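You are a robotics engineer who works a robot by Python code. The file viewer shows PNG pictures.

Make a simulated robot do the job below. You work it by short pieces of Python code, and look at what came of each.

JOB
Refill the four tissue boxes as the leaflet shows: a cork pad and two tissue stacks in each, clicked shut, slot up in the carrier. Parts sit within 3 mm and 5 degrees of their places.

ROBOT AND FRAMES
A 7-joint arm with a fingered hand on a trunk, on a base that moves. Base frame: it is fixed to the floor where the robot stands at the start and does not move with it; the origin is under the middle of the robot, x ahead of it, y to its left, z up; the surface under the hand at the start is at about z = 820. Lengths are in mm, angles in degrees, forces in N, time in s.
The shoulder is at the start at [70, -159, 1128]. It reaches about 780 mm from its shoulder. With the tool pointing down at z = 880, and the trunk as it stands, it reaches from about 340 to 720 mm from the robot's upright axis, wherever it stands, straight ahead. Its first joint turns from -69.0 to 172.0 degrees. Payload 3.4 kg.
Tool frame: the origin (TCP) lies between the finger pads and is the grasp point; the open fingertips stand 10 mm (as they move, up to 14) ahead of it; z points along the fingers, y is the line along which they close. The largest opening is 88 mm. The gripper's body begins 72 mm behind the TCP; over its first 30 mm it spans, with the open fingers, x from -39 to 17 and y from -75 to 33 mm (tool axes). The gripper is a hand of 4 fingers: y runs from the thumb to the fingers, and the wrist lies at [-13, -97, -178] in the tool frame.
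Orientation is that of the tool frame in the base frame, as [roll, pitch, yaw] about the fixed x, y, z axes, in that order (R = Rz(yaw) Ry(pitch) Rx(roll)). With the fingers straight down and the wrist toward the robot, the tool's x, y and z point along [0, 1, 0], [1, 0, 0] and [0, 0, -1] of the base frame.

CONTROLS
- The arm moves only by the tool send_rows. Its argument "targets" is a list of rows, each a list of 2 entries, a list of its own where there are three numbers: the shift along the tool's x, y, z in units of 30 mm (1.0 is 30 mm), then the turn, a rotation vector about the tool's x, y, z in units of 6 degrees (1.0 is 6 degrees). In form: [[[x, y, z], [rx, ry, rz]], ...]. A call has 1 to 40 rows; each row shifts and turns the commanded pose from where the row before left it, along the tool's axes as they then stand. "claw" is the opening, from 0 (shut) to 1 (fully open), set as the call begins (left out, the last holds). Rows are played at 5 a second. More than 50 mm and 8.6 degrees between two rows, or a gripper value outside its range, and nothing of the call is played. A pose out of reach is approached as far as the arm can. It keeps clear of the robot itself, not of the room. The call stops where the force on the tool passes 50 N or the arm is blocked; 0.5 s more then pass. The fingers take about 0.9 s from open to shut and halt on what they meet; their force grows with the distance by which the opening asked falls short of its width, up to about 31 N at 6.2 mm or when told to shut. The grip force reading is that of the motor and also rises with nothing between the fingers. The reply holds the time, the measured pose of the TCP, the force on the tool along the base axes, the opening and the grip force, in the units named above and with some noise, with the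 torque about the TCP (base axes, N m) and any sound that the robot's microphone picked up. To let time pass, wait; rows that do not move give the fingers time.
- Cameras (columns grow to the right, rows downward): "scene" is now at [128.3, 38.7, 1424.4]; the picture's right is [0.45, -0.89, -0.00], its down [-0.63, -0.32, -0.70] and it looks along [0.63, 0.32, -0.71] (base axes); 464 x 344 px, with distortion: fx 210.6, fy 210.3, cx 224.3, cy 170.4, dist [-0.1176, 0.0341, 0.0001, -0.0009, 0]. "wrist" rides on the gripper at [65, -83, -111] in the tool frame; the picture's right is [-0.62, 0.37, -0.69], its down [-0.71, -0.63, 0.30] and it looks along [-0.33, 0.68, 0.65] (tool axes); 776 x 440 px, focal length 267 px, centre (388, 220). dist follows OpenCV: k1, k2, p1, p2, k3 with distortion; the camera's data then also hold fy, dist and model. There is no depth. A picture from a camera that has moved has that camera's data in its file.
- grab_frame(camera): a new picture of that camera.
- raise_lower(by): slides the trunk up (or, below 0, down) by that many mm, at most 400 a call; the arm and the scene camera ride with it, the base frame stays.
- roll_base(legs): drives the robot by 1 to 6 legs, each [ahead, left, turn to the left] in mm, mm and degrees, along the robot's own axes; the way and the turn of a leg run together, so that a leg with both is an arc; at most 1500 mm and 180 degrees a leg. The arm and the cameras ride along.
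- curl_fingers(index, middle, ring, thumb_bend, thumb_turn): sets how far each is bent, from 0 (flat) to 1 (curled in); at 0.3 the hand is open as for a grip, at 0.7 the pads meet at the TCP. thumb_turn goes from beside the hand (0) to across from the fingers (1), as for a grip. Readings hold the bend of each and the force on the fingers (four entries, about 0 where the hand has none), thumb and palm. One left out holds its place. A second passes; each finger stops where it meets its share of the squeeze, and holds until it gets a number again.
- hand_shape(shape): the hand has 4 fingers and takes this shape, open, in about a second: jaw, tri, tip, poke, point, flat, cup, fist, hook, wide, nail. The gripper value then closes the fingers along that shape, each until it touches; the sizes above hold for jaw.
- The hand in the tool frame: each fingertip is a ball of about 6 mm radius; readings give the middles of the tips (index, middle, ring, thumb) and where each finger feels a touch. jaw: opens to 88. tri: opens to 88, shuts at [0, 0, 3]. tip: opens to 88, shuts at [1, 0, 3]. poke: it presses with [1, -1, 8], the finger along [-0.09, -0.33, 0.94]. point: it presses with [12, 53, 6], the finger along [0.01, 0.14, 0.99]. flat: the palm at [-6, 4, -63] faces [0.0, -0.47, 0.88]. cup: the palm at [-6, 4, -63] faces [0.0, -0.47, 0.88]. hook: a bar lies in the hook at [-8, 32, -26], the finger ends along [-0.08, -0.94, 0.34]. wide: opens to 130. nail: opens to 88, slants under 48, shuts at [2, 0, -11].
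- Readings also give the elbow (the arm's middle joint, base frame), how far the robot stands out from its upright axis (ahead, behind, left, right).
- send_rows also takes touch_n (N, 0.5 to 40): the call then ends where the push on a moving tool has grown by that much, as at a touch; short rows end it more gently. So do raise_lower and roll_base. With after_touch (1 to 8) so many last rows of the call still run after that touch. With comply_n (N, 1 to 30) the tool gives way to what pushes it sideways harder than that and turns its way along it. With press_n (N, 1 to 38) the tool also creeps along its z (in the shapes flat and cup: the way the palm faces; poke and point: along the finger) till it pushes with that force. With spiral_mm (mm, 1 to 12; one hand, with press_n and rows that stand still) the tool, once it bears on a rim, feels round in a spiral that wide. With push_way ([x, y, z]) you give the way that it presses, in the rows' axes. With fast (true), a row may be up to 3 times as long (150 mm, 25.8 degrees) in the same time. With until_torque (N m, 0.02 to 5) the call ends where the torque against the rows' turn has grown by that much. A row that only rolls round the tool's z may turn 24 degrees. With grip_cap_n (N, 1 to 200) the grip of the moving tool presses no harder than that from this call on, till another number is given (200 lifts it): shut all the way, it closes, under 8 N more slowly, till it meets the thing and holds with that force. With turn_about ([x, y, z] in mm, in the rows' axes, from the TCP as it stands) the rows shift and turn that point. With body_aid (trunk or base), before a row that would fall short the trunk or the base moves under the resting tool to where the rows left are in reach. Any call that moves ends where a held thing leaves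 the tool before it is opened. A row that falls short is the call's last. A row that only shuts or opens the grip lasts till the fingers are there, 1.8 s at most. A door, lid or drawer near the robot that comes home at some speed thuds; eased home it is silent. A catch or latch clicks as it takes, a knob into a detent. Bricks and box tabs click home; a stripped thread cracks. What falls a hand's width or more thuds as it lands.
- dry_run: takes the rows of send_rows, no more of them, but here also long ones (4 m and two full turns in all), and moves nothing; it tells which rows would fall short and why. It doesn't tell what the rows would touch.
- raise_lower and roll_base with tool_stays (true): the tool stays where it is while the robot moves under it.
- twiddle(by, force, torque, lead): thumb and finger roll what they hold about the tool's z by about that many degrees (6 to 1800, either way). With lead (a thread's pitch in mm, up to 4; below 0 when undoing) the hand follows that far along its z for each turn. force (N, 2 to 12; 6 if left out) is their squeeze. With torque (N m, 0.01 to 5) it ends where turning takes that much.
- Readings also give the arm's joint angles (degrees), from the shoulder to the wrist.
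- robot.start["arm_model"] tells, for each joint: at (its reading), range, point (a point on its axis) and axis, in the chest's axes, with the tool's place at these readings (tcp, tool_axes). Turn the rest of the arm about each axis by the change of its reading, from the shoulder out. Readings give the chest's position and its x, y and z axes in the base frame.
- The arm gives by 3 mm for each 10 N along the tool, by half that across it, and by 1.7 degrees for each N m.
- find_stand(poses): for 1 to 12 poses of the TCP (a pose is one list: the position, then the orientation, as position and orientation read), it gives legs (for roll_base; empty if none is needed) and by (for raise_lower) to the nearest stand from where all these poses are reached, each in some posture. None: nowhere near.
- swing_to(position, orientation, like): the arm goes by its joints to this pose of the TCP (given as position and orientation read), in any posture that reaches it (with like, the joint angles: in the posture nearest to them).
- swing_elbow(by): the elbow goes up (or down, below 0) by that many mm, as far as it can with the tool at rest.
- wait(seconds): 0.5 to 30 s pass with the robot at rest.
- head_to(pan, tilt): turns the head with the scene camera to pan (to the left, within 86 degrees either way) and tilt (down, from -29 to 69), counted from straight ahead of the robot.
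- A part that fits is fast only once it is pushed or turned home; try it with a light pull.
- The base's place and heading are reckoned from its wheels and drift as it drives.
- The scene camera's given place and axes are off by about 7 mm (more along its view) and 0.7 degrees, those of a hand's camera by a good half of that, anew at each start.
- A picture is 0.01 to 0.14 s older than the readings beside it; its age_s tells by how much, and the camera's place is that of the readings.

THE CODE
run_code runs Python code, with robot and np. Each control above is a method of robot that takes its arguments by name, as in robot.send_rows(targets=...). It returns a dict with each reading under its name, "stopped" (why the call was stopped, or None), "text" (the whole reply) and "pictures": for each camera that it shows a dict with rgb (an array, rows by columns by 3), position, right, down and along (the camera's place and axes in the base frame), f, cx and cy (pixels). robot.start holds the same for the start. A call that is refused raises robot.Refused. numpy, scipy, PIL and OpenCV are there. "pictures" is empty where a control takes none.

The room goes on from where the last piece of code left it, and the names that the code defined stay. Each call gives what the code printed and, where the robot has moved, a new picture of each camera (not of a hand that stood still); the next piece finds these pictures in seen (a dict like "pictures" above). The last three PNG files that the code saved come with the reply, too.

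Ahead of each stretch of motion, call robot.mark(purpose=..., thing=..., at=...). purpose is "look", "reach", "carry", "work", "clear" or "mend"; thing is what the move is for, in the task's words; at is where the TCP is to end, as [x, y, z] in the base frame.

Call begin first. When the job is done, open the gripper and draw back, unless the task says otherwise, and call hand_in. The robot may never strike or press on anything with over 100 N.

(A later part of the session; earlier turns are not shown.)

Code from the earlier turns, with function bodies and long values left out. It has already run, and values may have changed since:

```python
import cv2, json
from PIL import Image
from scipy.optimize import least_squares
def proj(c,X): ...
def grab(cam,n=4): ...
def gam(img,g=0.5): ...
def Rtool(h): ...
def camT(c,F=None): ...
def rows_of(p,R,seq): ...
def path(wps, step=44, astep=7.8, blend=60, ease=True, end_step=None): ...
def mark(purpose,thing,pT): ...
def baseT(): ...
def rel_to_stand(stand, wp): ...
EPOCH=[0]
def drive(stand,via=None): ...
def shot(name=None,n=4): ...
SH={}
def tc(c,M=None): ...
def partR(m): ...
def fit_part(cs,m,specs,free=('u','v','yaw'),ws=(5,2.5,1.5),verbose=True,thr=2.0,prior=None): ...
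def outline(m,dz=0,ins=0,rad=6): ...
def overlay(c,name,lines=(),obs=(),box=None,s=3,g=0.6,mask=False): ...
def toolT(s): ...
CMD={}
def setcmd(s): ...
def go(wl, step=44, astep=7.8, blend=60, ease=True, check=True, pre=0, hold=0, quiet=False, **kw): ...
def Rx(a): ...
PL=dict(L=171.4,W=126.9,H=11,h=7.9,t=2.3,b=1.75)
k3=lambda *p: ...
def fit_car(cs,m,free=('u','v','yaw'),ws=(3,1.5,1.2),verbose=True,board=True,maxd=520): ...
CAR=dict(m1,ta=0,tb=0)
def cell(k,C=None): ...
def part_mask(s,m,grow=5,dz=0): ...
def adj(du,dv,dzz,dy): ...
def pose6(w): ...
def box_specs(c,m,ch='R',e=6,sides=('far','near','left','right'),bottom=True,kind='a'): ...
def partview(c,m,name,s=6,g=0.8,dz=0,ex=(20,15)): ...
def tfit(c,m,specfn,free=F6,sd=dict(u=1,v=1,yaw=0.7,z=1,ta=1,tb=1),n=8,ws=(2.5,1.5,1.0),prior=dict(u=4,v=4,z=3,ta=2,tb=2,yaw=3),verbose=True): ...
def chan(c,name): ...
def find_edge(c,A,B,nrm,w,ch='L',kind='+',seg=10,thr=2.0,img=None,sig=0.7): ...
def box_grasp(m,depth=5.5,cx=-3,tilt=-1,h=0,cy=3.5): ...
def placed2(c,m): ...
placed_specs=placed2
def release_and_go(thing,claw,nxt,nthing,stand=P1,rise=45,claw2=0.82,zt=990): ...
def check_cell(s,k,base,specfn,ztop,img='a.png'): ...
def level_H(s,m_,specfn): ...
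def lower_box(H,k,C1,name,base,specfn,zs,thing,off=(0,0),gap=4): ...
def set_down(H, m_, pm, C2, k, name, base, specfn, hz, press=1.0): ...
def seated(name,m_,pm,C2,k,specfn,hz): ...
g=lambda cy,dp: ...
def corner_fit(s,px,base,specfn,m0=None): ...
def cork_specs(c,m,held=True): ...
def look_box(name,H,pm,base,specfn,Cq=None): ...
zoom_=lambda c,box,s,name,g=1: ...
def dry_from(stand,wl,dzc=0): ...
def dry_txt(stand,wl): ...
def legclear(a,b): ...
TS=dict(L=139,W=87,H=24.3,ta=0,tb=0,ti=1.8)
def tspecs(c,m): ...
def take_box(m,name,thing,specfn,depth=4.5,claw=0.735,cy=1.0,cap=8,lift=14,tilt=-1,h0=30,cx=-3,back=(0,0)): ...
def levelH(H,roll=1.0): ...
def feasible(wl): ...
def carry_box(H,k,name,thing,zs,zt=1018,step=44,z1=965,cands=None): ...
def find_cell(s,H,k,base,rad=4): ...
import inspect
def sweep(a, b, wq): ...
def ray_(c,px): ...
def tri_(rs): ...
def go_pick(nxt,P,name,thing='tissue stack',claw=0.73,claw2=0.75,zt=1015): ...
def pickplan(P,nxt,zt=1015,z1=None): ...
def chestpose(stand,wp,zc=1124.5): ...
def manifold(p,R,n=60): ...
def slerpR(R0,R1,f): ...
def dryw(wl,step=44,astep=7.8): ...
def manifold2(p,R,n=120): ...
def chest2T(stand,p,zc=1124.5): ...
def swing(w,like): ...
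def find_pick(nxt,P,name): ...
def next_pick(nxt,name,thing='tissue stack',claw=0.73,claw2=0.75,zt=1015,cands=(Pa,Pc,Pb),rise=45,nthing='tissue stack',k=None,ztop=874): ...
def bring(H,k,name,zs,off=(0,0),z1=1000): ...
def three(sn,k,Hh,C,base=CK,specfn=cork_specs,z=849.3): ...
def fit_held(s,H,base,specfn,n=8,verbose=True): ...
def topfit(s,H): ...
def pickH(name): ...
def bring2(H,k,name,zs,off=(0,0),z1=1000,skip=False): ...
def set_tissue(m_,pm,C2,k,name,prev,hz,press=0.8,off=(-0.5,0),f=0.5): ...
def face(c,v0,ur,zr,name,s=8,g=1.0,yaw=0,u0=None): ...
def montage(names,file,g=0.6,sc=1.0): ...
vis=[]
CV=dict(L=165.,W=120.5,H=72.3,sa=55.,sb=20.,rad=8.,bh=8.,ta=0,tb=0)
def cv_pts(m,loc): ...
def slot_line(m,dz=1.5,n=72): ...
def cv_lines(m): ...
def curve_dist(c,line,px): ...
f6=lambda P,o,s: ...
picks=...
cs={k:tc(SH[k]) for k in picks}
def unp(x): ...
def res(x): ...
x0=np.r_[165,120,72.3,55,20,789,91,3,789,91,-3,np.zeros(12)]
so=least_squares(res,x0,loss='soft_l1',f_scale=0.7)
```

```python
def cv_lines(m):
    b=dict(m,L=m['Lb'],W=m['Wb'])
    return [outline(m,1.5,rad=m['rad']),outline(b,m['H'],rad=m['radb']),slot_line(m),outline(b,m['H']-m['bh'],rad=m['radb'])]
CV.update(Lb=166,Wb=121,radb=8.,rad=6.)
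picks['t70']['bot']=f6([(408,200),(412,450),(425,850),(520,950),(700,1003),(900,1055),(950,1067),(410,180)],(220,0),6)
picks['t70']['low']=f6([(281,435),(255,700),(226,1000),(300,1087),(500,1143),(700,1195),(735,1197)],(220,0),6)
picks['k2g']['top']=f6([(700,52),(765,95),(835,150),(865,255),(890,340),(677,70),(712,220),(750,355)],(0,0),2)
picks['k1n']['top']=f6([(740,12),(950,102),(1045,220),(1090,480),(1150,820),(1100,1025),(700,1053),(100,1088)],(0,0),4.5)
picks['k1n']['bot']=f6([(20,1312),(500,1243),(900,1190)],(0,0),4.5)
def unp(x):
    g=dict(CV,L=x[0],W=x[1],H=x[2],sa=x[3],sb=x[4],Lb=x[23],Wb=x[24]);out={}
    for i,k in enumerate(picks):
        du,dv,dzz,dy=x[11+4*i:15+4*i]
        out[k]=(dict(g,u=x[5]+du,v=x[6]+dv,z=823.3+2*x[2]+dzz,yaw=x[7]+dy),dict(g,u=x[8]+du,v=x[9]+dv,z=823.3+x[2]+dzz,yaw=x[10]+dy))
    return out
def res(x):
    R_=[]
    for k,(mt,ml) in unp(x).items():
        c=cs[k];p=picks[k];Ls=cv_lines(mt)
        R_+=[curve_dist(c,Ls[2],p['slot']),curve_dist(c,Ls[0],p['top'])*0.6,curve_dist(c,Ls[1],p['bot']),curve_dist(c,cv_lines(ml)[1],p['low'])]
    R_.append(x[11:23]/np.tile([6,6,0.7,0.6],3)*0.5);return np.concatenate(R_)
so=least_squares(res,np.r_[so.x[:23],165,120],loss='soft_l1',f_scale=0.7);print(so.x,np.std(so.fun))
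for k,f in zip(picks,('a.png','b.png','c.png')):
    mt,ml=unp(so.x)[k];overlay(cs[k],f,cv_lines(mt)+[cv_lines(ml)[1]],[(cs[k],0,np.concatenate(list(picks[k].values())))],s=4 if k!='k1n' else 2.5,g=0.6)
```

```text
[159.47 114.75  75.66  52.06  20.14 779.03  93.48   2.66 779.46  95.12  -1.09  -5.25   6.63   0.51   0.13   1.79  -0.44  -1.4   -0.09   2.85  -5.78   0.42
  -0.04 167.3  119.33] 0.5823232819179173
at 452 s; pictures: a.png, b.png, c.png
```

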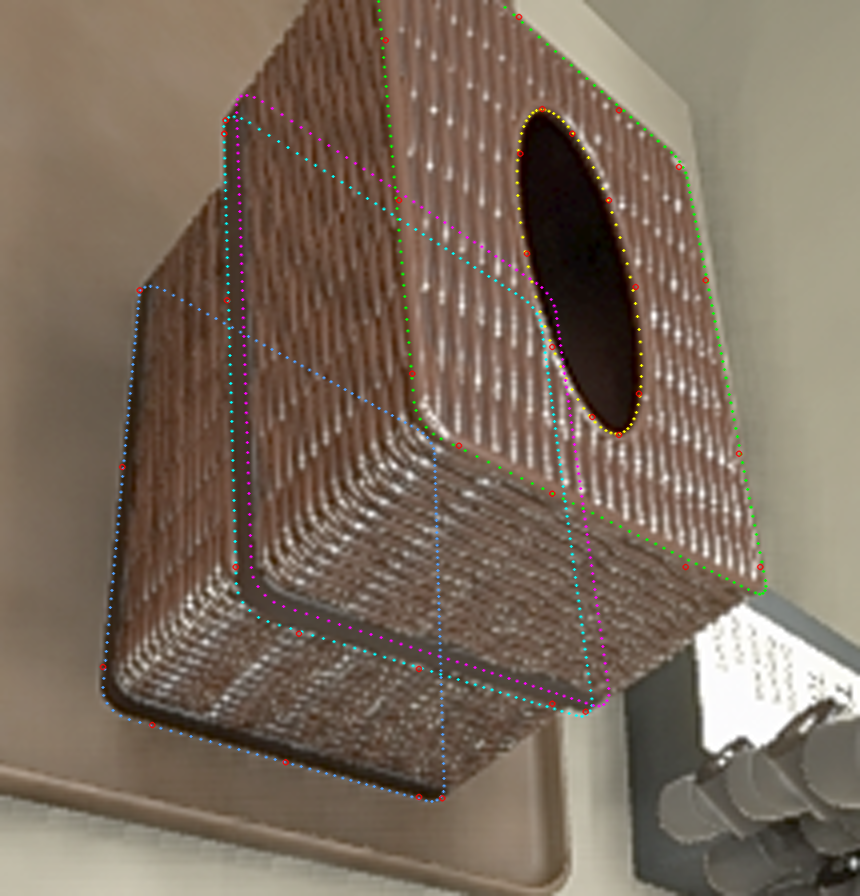

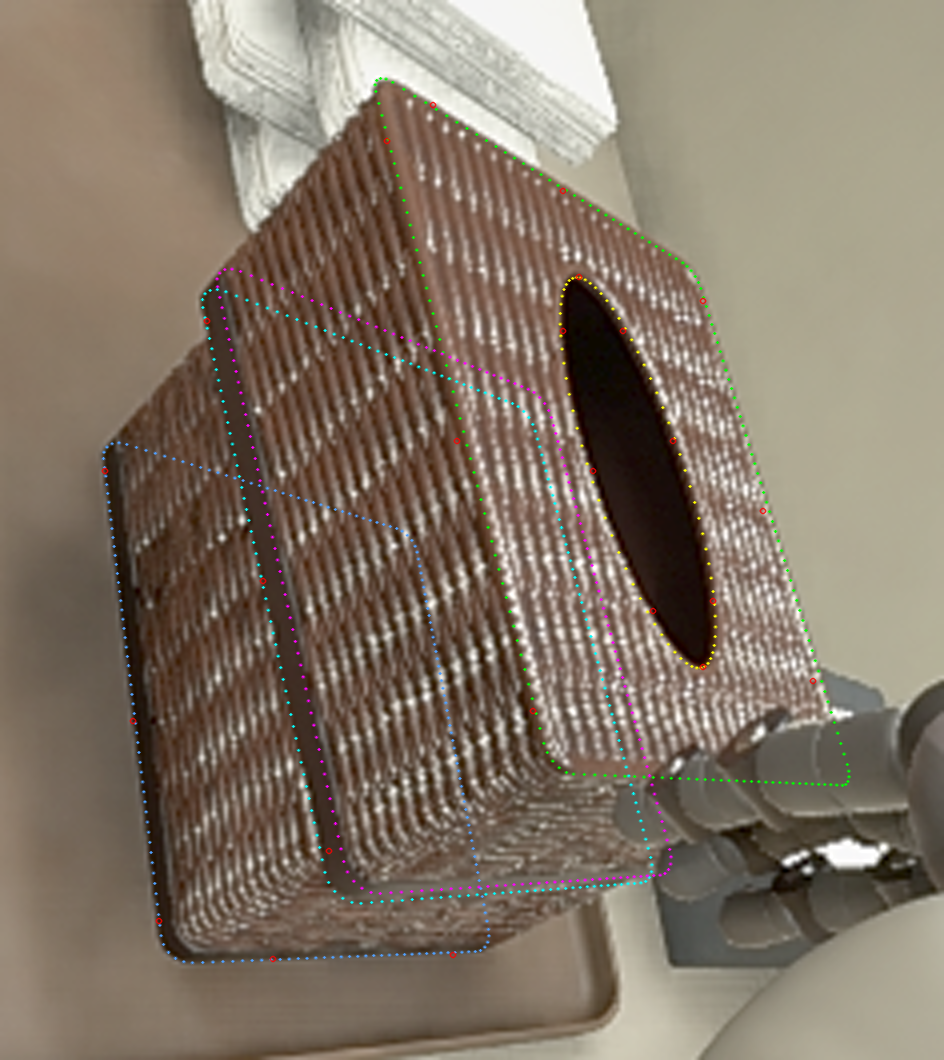

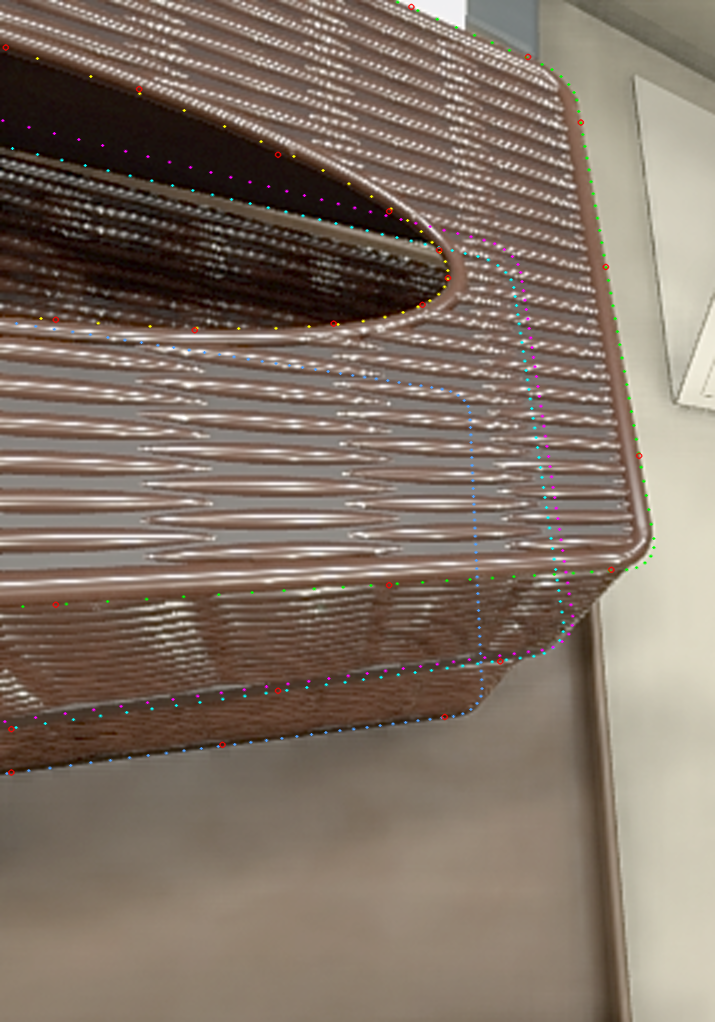

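```python
CV.update(L=159.7,W=115.0,H=75.6,sa=52.0,sb=20.1,Lb=165.3,Wb=120.6,bh=10.)
sc=camT(grab('scene',8));SC0=sc
mA=dict(CV,u=580,v=103,z=974.5,yaw=-19);mB=dict(CV,u=774,v=98,z=974.5,yaw=2.7)
overlay(sc,'a.png',cv_lines(mA)[:3]+[cv_lines(mB)[0],cv_lines(mB)[2]],box=(0,110,130,260),s=9,g=0.55)
zoom_(SH['t7d'],(0,0,330,170),4.5,'b.png',0.55)
zoom_(SH['t70'],(0,0,250,170),5,'c.png',0.55)
```

```text
scene pos sd [0. 0. 0.]
at 452 s; pictures: a.png, b.png, c.png
```

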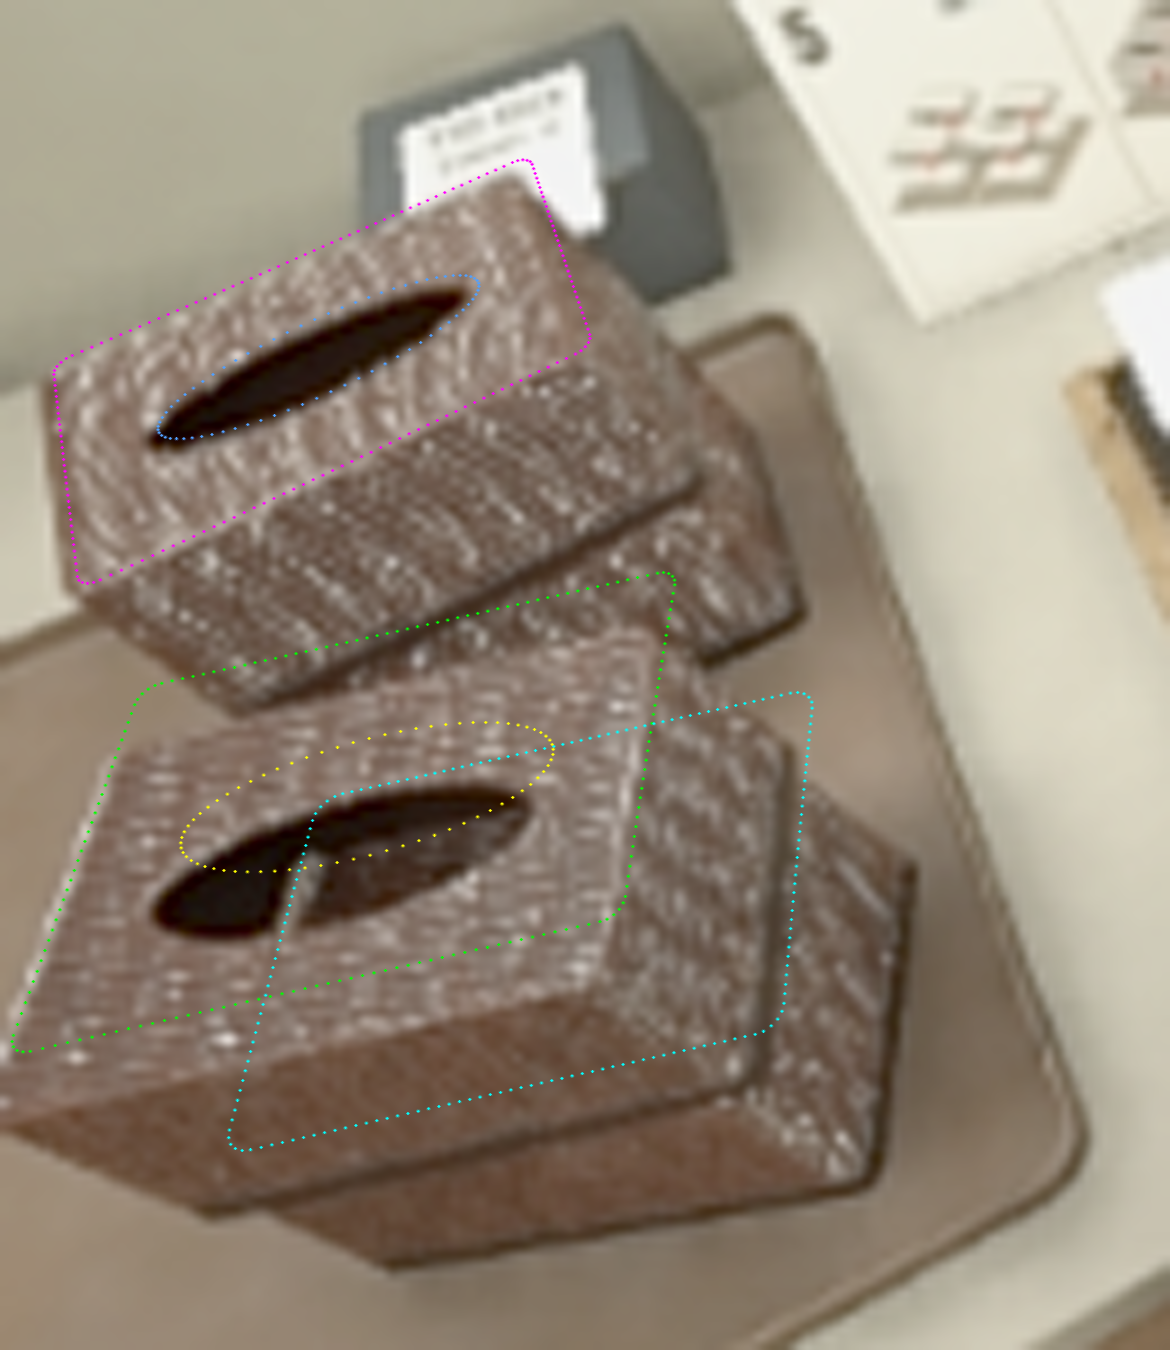

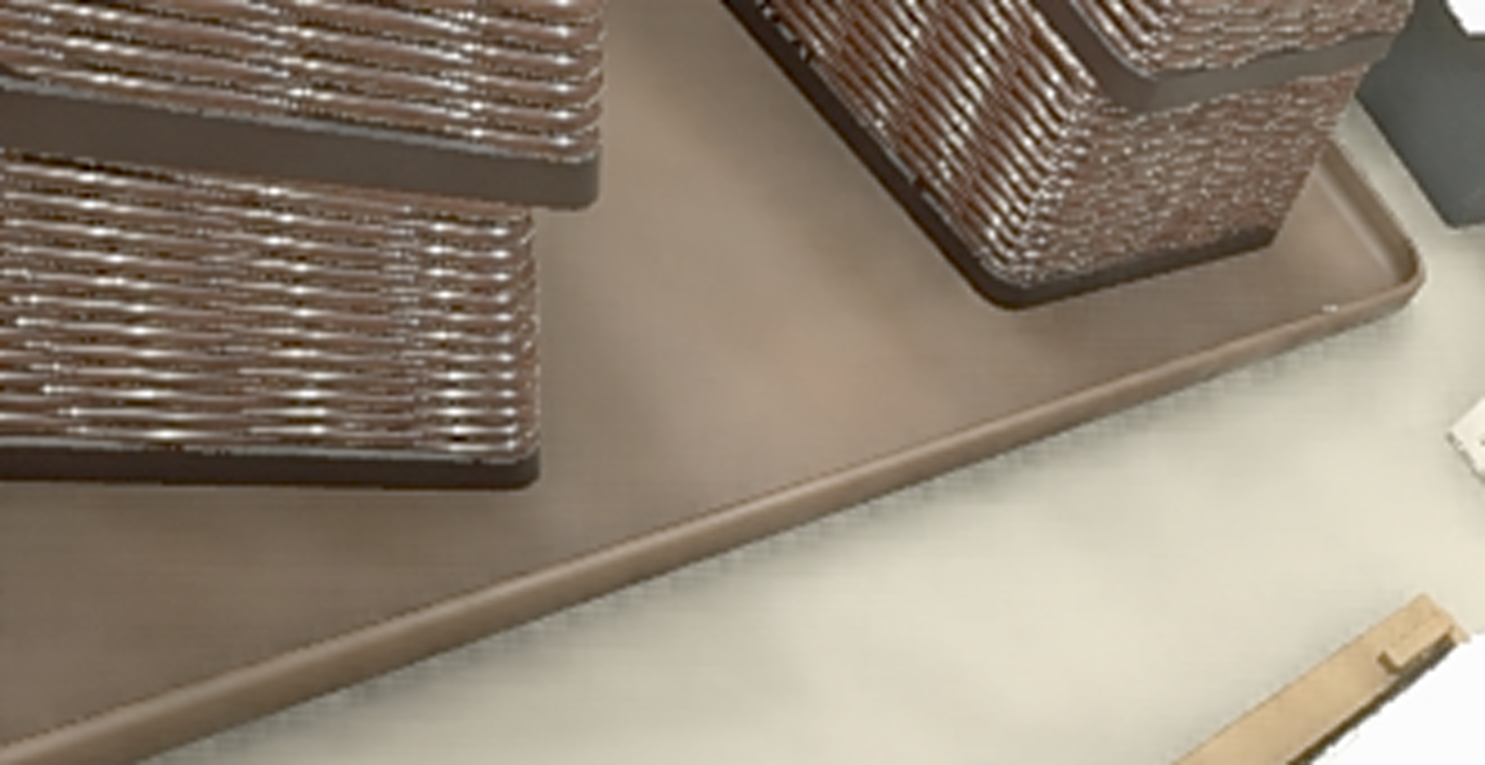

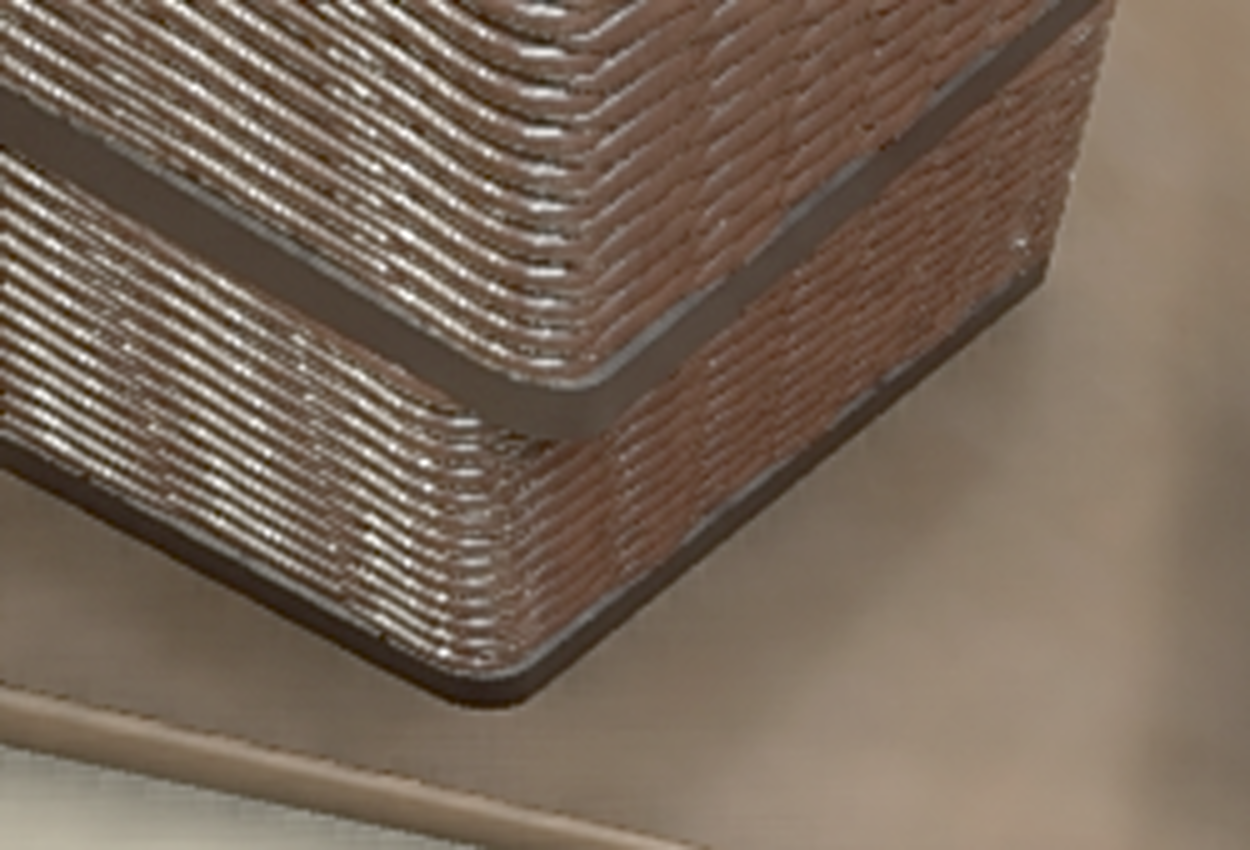

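```python
def pick_fit(items,m0,free=('u','v','yaw')):
    def res(x):
        m=dict(m0,**dict(zip(free,x)));Ls=cv_lines(m)
        return np.concatenate([curve_dist(c,Ls[i],p) for c,i,p in items])
    so=least_squares(res,[m0[k] for k in free],loss='soft_l1',f_scale=0.7);m=dict(m0,**dict(zip(free,map(float,so.x))))
    print({k:round(m[k],2) for k in free},'rms %.2f'%np.sqrt(np.mean(so.fun**2)));return m
o=(0,110)
mA1s=pick_fit([(sc,2,f6([(153,905),(230,940),(400,897),(520,830),(480,785),(350,805),(220,855)],o,9)),(sc,0,f6([(120,755),(60,900),(620,635),(640,720),(610,900),(400,1030),(100,1103)],o,9)),(sc,1,f6([(230,1217),(480,1158),(730,1095),(770,1000),(792,780)],o,9))],dict(CV,u=560,v=103,z=974.5,yaw=-19))
mA2s=pick_fit([(sc,1,f6([(410,1270),(650,1225),(850,1193),(890,1080),(915,890)],o,9))],dict(CV,u=560,v=103,z=898.9,yaw=-22))
mB1s=pick_fit([(sc,2,f6([(150,440),(300,398),(470,295),(300,335)],o,9)),(sc,1,f6([(260,712),(470,598),(690,497)],o,9)),(sc,0,f6([(60,370),(300,262),(500,175),(550,250)],o,9))],mB)
c1=tc(SH['t70']);c2=tc(SH['t7d']);z0=(0,0)
mA1=pick_fit([(c1,1,f6([(10,152),(200,260),(450,405),(620,420),(850,205),(1050,35)],z0,5))],dict(CV,u=560,v=103,z=974.5,yaw=-19))
mA2=pick_fit([(c1,1,f6([(10,472),(200,580),(430,700),(540,690),(800,480),(1030,295)],z0,5))],dict(CV,u=560,v=103,z=898.9,yaw=-22))
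print(SH['t70']['epoch'],SH['t7d']['epoch'],SH['t8_']['epoch'],EPOCH,baseT())
```

```text
{'u': 562.31, 'v': 112.44, 'yaw': -18.33} rms 0.49
{'u': 563.5, 'v': 112.59, 'yaw': -22.47} rms 0.17
{'u': 773.69, 'v': 100.88, 'yaw': 1.75} rms 0.72
{'u': 564.63, 'v': 109.8, 'yaw': -18.1} rms 0.63
{'u': 565.16, 'v': 110.31, 'yaw': -22.89} rms 0.41
28 30 30 [32] [  28.77 -130.86   30.4 ]
at 452 s; pictures: none, as the robot has not moved
```

```python
def cover_grasp(m,depth=4.0,cy=38.5,cx=-3,tilt=0,h=0):
    R0=partR(m)@Rtool(0);ctr=np.array([m['u'],m['v'],m['z']])
    return (ctr-R0@np.array([cx,cy,-depth])+[0,0,h],R0@Rx(tilt))
A1=dict(CV,u=564,v=111,z=974.5,yaw=-18.2);A2=dict(CV,u=564.5,v=111.5,z=898.9,yaw=-22.7)
B1=dict(CV,u=774,v=100,z=974.5,yaw=2.2);B2=dict(CV,u=774.5,v=101.5,z=898.9,yaw=-1.4)
def cellcv(k,h=0): u,v,y=cell(k,CAR);return dict(CV,u=u,v=v,z=909.7+h,yaw=y)
up=(CMD['p']+[0,0,60],CMD['R'])
def dry2(wl):
    seq=path([(CMD['p'],CMD['R'])]+wl,90,14,blend=20,ease=False);rows=rows_of(CMD['p'],CMD['R'],seq)
    t=robot.dry_run(targets=rows[:40])['text'];return ('OK' if 'every row' in t else t[:260]),len(rows)
G=cover_grasp
print(dry2([up,G(A1,h=60),G(A1),G(A1,h=30),G(cellcv('NR',95)),G(cellcv('NR'))]))
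print(dry2([up,G(A2,h=100),G(A2),G(A2,h=105),G(cellcv('NL',95)),G(cellcv('NL'))]))
for S_ in (tuple(baseT()),(60,-110,30),(90,-90,25),(110,-70,20),(130,-60,10),(130,-60,0),(100,-60,30)):
    f=lambda L_:[rel_to_stand(S_,w) for w in L_]
    print(S_,legclear(baseT(),S_),dry2([up]+f([G(B1,h=60),G(B1),G(B1,h=30),G(cellcv('FR',95)),G(cellcv('FR'))])),dry2([up]+f([G(B2,h=100),G(B2),G(B2,h=105),G(cellcv('FL',95)),G(cellcv('FL'))])))
```

```text
('OK', 15)
('would fall short: row 13, 14 (row 13: joint 4 at its end (1 is at the shoulder); short by 17.0 mm and 1.0 degrees; the last pose is in reach with the trunk moved by 50.0 mm; with body_aid the robot looks for a place from which the rows are in reach)\nfingertips', 14)
(np.float64(28.76971067278676), np.float64(-130.85718836886318), np.float64(30.4)) 133 ('OK', 15) ('OK', 14)
(60, -110, 30) 102 ('OK', 14) ('OK', 13)
(90, -90, 25) 78 ('OK', 15) ('OK', 14)
(110, -70, 20) 66 ('OK', 15) ('OK', 14)
(130, -60, 10) 69 ('OK', 16) ('OK', 15)
(130, -60, 0) 90 ('OK', 17) ('OK', 16)
(100, -60, 30) 62 ('OK', 14) ('OK', 13)
at 452 s; pictures: scene, wrist
```

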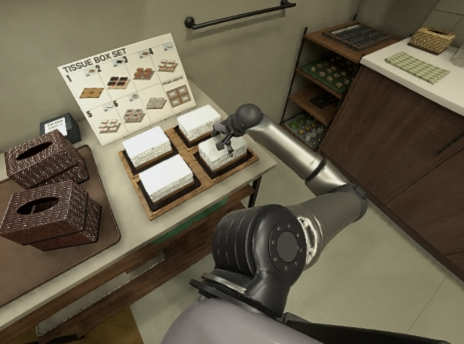

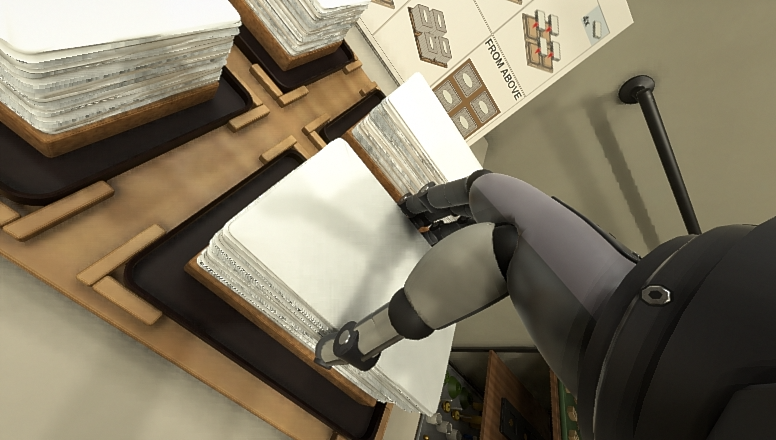

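```python
for S_ in ((5,-100,30),(0,-100,35),(-5,-90,30),(0,-110,30),(10,-80,25),(-10,-80,35),(20,-70,20)):
    f=lambda L_:[rel_to_stand(S_,w) for w in L_]
    out=[dry2([up]+f([G(P_,h=60),G(P_),G(P_,h=h_),G(cellcv(k_,95)),G(cellcv(k_,-3)),G(cellcv(k_,15),cy=0)]))[0][:70] for P_,k_,h_ in((A1,'NR',30),(A2,'NL',105),(B1,'FR',30),(B2,'FL',105))]
    print(S_,legclear(baseT(),S_),out)
```

```text
(5, -100, 30) 133 ['OK', 'OK', 'OK', 'would fall short: row 7, 8 (row 7: the arm is stretched; short by 4.0 ']
(0, -100, 35) 133 ['OK', 'OK', 'OK', 'OK']
(-5, -90, 30) 133 ['OK', 'OK', 'would fall short: row 7 (row 7: the arm is stretched; short by 4.0 mm ', 'would fall short: row 7, 8 (row 7: the arm is stretched; short by 10.0']
(0, -110, 30) 133 ['OK', 'OK', 'would fall short: row 7 (row 7: the arm is stretched; short by 11.0 mm', 'would fall short: row 8, 9 (row 8: the arm is stretched; short by 22.0']
(10, -80, 25) 133 ['OK', 'OK', 'OK', 'would fall short: row 8 (row 8: the arm is stretched; short by 4.0 mm ']
(-10, -80, 35) 133 ['OK', 'OK', 'OK', 'OK']
(20, -70, 20) 133 ['OK', 'OK', 'OK', 'would fall short: row 8, 9 (row 8: the arm is stretched; short by 7.0 ']
at 452 s; pictures: scene, wrist
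```

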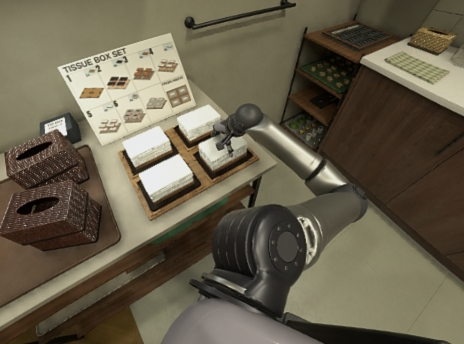

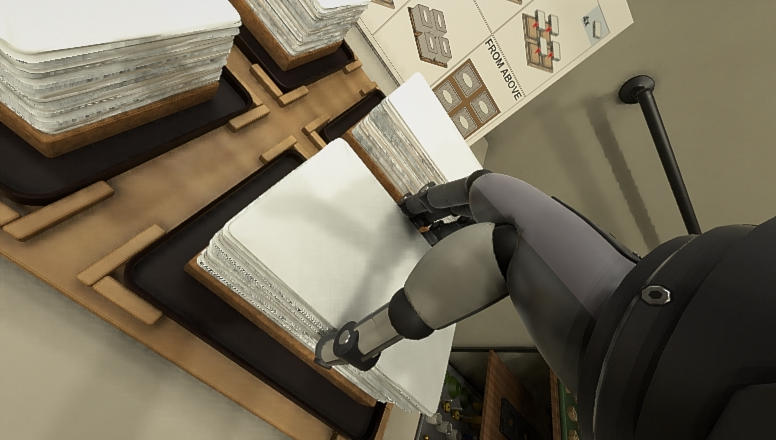

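```python
SN=(-20,-100,30)
p0=CMD['p'].copy();R0=CMD['R']
mark('clear','tissue stack',p0+[0,0,45])
r=go([(p0+[-1.5,0,8],R0),(p0+[-1.5,0,45],R0)],step=22,blend=3,pre=2,claw=0.79)
s=shot('c1_');check_cell(s,'NR',TS,tspecs,898.4,img='c.png')
w=rel_to_stand(SN,G(A1,h=60));mark('reach','cover',G(A1)[0])
r=go([(np.r_[p0[:2]+0.25*(w[0][:2]-p0[:2]),1025],R0),w],blend=80,claw=0.41)
s=shot('c10')
r=drive(SN);print(r['fingertips'],r['bend'],r['joint angles'])
s=shot('c1a');setcmd(s);c=tc(s)
overlay(c,'a.png',cv_lines(A1),box=(0,0,776,440),s=2,g=0.6)
```

```text
t 454.5 TCP [ 524.29 -410.62  934.7 ] yaw -0.1 tilt [0.6 0.5] F [0.1, 0.6, -0.5] T [-0.03, -0.03, 0.02] gap 102.9 grip 0.1 stop None
  bend [0.26, 0.26, 0.24, 0.03, 1.0] ff [0.1, 0.0, 0.0, 0.1, 0.1, 0.1] tips [[5.4, 56.8, -2.0], [-9.7, 56.0, -0.3], [-24.0, 58.0, -4.0], [-0.1, -57.8, -3.5]]
   ["joints allow a turn about the tool's z of: [130.0, -140.0]"]
{'L': 139.3, 'W': 87.4, 'H': 24.4, 'ta': 0, 'tb': 0, 'ti': 1.0, 'u': 527.45, 'v': -410.66, 'z': 898.4, 'yaw': -1.2}
    far/- n10 -0.22±0.37 | near/- n9 0.16±0.29 | left/- n7 -0.12±0.26 | right/- n2 1.01±0.21
   inliers 20
{'L': 171.4, 'W': 126.9, 'H': 11, 'h': 7.9, 't': 2.3, 'b': 1.75, 'Hv': 9.2, 'u': 522.75, 'v': -410.05, 'z': 842, 'yaw': -0.39, 'ta': 0, 'tb': 0}
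    near/- n6 0.95±0.40 | right/- n1 0.37±0.00 | left/+ n7 -0.04±0.02 | right/+ n1 0.26±0.00 | near/+ n11 -0.09±0.06
   inliers 20
offset from plate 4.702940418793332 -0.6037322027181631 -0.8101892278819136
t 458.0 TCP [ 578.18   98.86 1025.4 ] yaw -18.1 tilt [-0.25  0.19] F [0.3, 0.2, -0.2] T [-0.01, 0.01, 0.01] gap 54.1 grip 0.1 stop None
  bend [0.46, 0.46, 0.46, 0.45, 1.0] ff [0.0, 0.1, 0.0, 0.0, 0.0, 0.1] tips [[5.1, 31.2, 3.6], [-9.3, 31.7, 4.3], [-22.8, 32.2, -0.3], [-0.1, -33.2, 3.0]]
   ["joints allow a turn about the tool's z of: [60.0, -160.0]"]
base [-20.3  -98.36  29.9 ] stop None
t 459.3 TCP [ 530.54  126.8  1025.5 ] yaw -18.6 tilt [-0.16  0.16] F [-0.1, 0.2, 0.0] T [-0.03, -0.02, -0.01] gap 54.1 grip 0.0 stop None
[[5.1, 31.2, 3.6], [-9.3, 31.7, 4.3], [-22.8, 32.2, -0.3], [-0.1, -33.2, 3.0]] [0.46, 0.46, 0.46, 0.45, 1.0] [113.4, 21.6, 70.1, 80.5, -102.6, -92.1, 103.8]
at 459 s; pictures: scene, wrist, a.png
```

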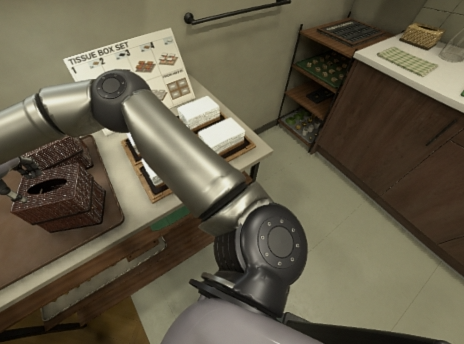

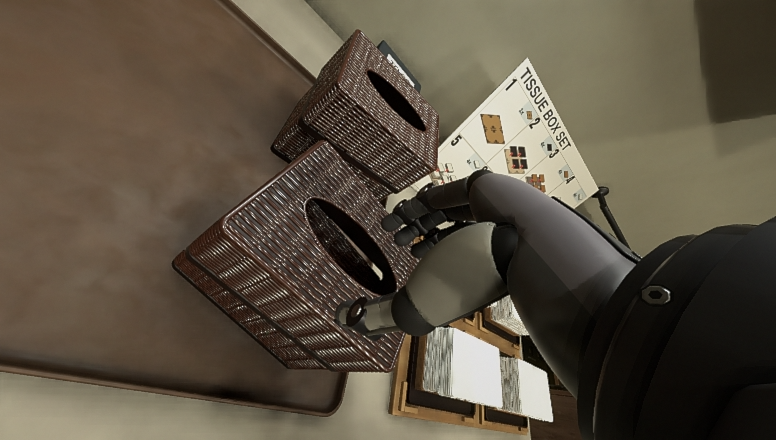

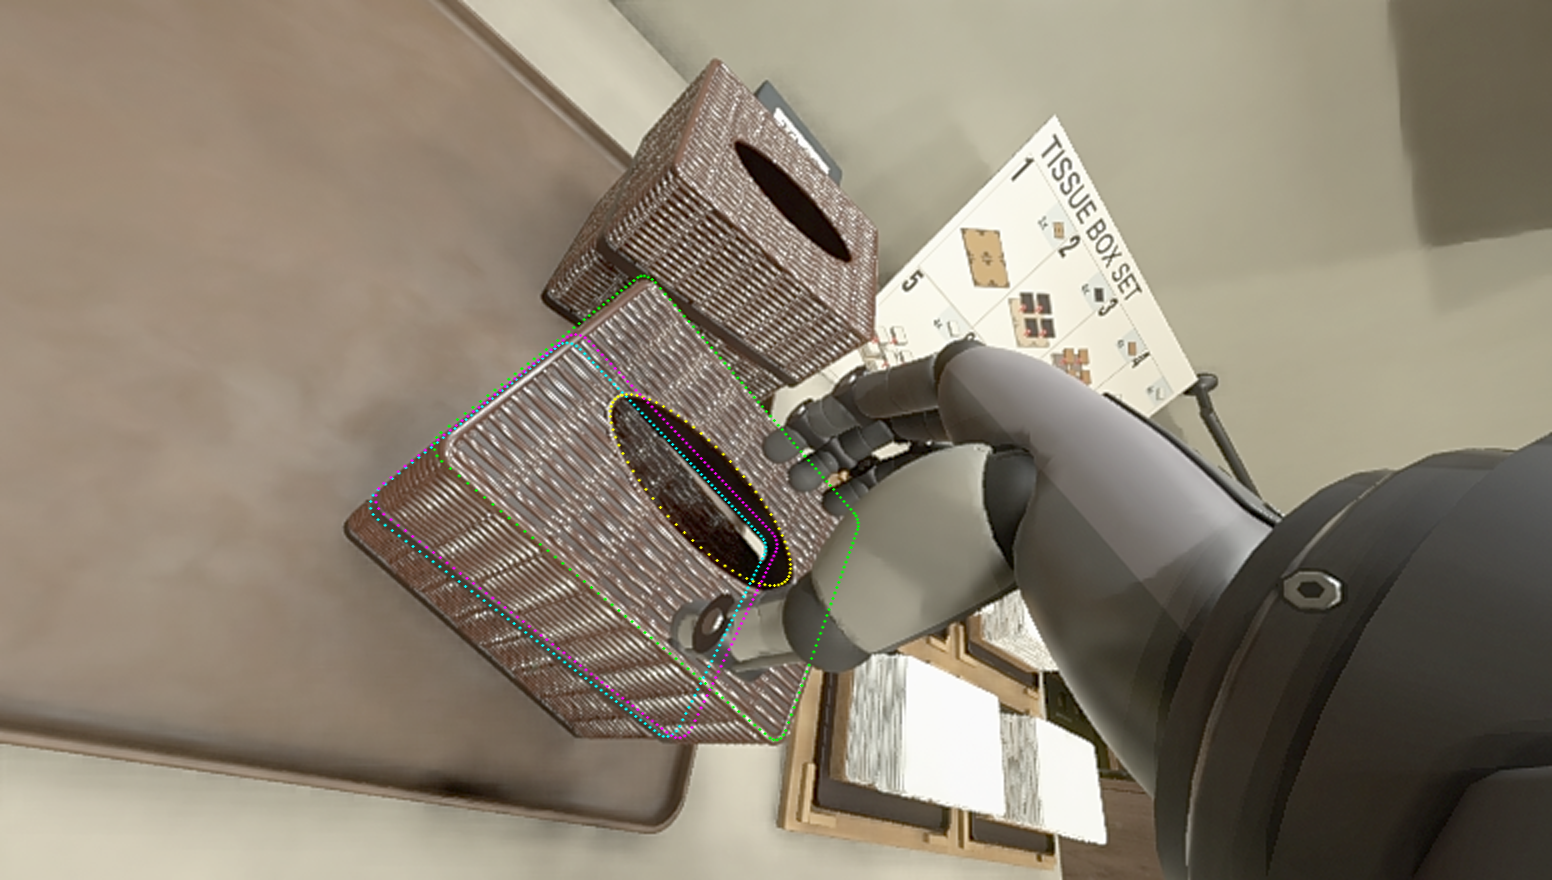

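```python
s_=SH['c1_'];c=tc(s_);u,v,y=cell('NR',CAR);print(u,v,toolT(s_)[0],toolT(SH['t8f'])[0])
mm,obs=tfit(c,dict(TS,u=526,v=-411,z=898.4,yaw=y),tspecs,free=('u','v','yaw'),n=12,sd=dict(u=2,v=2,yaw=1),ws=(3,2,1.2))
cc=dict(c,mask=c['mask']|part_mask(s_,dict(mm,H=64),2))
C3,o3=fit_car(cc,dict(CAR,z=836.5),free=('u','v','z'),ws=(3,2,1.2,1.0),board=False);print(cell('NR',C3))
p2,obs2=tfit(cc,dict(PL,u=cell('NR',C3)[0]-1.9,v=cell('NR',C3)[1]+1.2,z=C3['z']+5.7,yaw=y,ta=0,tb=0),placed_specs,free=('u','v','yaw'),n=10,sd=dict(u=1.5,v=1.5,yaw=0.4))
overlay(c,'a.png',[outline(mm,rad=3),outline(p2,rad=10),outline(mm,24.4,rad=3)],[(c,a,b) for _,a,b in obs+obs2],box=(90,120,450,440),s=4,g=0.9)
```

```text
523.9218940599161 -413.11818356090316 [ 522.81 -408.67  935.69] [ 525.6  -409.93  893.9 ]
{'L': 139.3, 'W': 87.4, 'H': 24.4, 'ta': 0, 'tb': 0, 'ti': 1.0, 'u': 527.45, 'v': -410.66, 'z': 898.4, 'yaw': -1.2}
    far/- n10 -0.22±0.37 | near/- n9 0.16±0.29 | left/- n7 -0.12±0.26 | right/- n2 1.01±0.21
   inliers 20
{'u': 604.06, 'v': -306.76, 'z': 836.4} n 53 mad 0.19
    {'ui': (7, 0.15), 'uo': (6, 0.1), 'vi': (18, 0.1), 'vo': (22, 0.0)}
(np.float64(522.8379305234513), np.float64(-411.33980602774113), -0.4916795201286415)
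{'L': 171.4, 'W': 126.9, 'H': 11, 'h': 7.9, 't': 2.3, 'b': 1.75, 'Hv': 9.2, 'u': 520.99, 'v': -410.07, 'z': 842.1, 'yaw': -0.44, 'ta': 0, 'tb': 0}
    near/- n15 -0.06±0.04 | right/- n1 0.31±0.00 | right/+ n1 0.28±0.00 | left/+ n7 -0.05±0.03 | right/+ n1 0.21±0.00 | near/+ n11 0.09±0.03
   inliers 36
at 459 s; pictures: a.png
```

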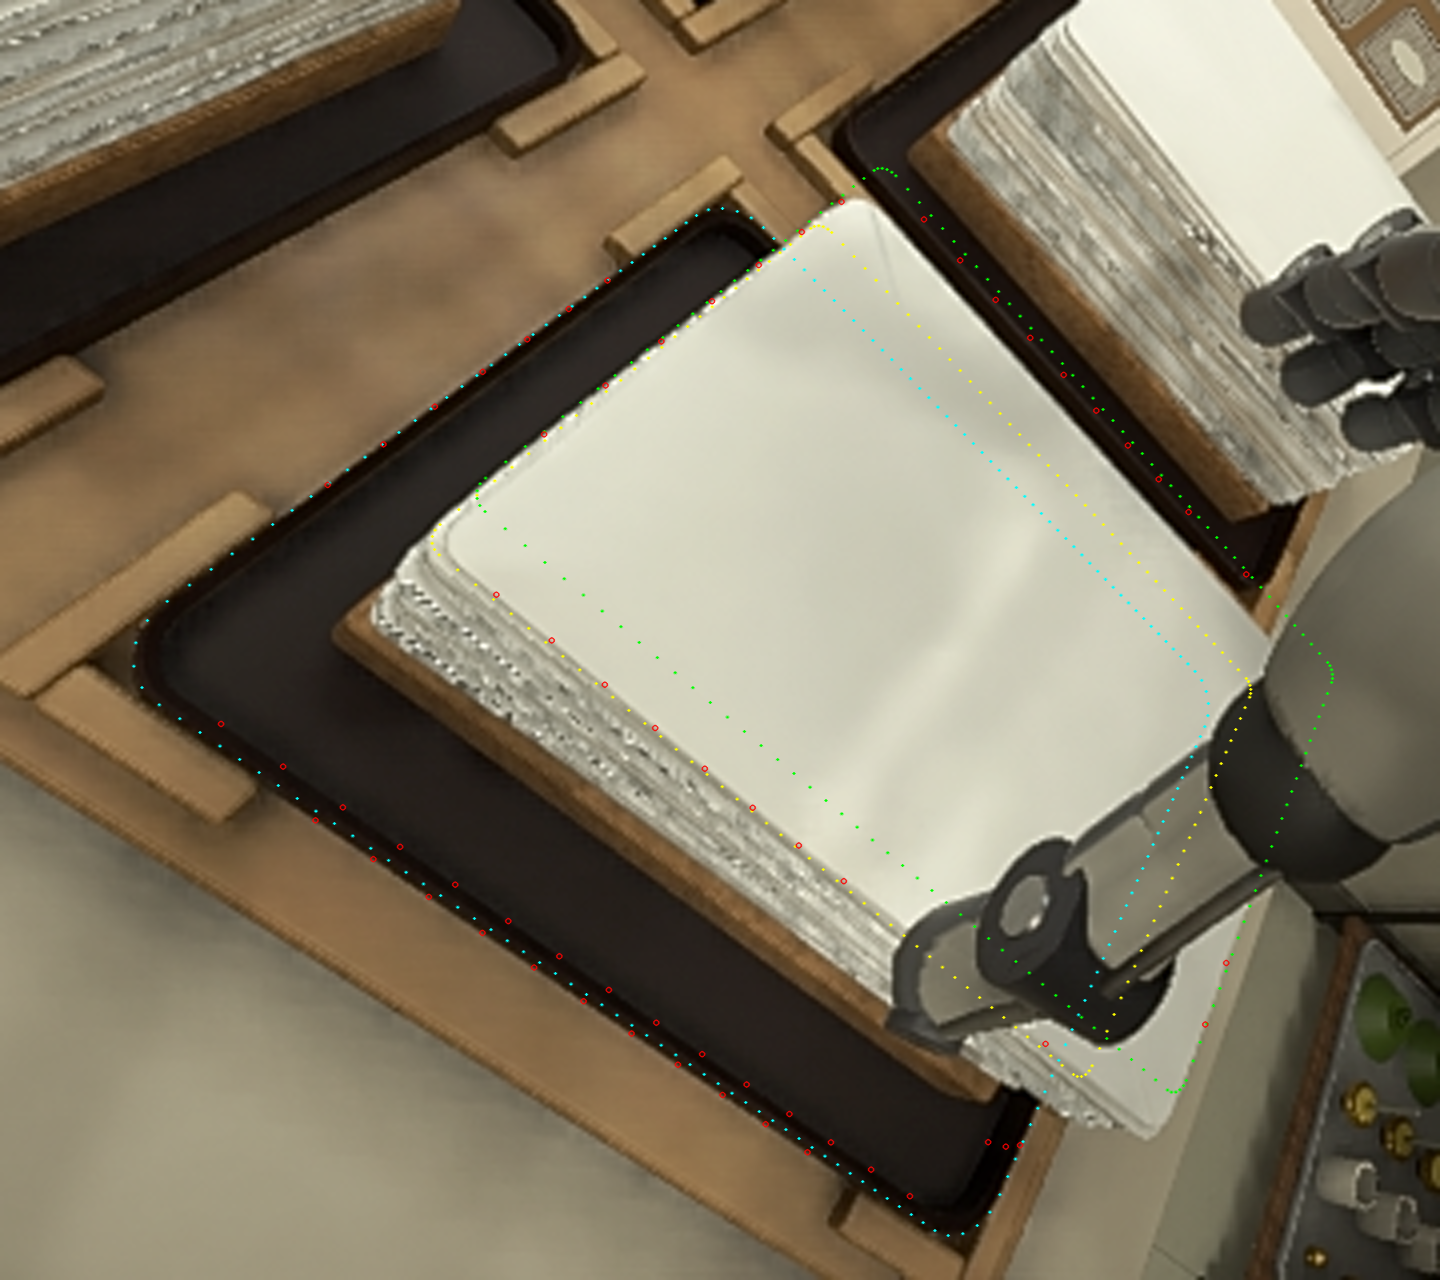

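```python
mm,obs=fit_part(c,dict(TS,u=521.5,v=-410.5,z=898.2,yaw=-1),[x for x in tspecs(c,dict(TS,u=521.5,v=-410.5,z=898.2,yaw=-1)) if not(x[0]=='near' and x[3]=='-')],ws=(2.5,1.5,1.2))
print('top stack - plate',mm['u']-p2['u'],mm['v']-p2['v'])
zoom_(SH['c1a'],(160,120,430,390),5.5,'a.png',0.55)
```

```text
{'L': 139.3, 'W': 87.4, 'H': 24.4, 'ta': 0, 'tb': 0, 'ti': 1.0, 'u': 520.43, 'v': -410.47, 'z': 898.2, 'yaw': -0.97}
    far/- n11 0.92±0.08 | near/f n8 -0.46±0.35 | left/- n7 0.01±0.26 | right/- n2 1.29±0.01
top stack - plate -0.5617848979350129 -0.4018167546493032
at 459 s; pictures: a.png
```

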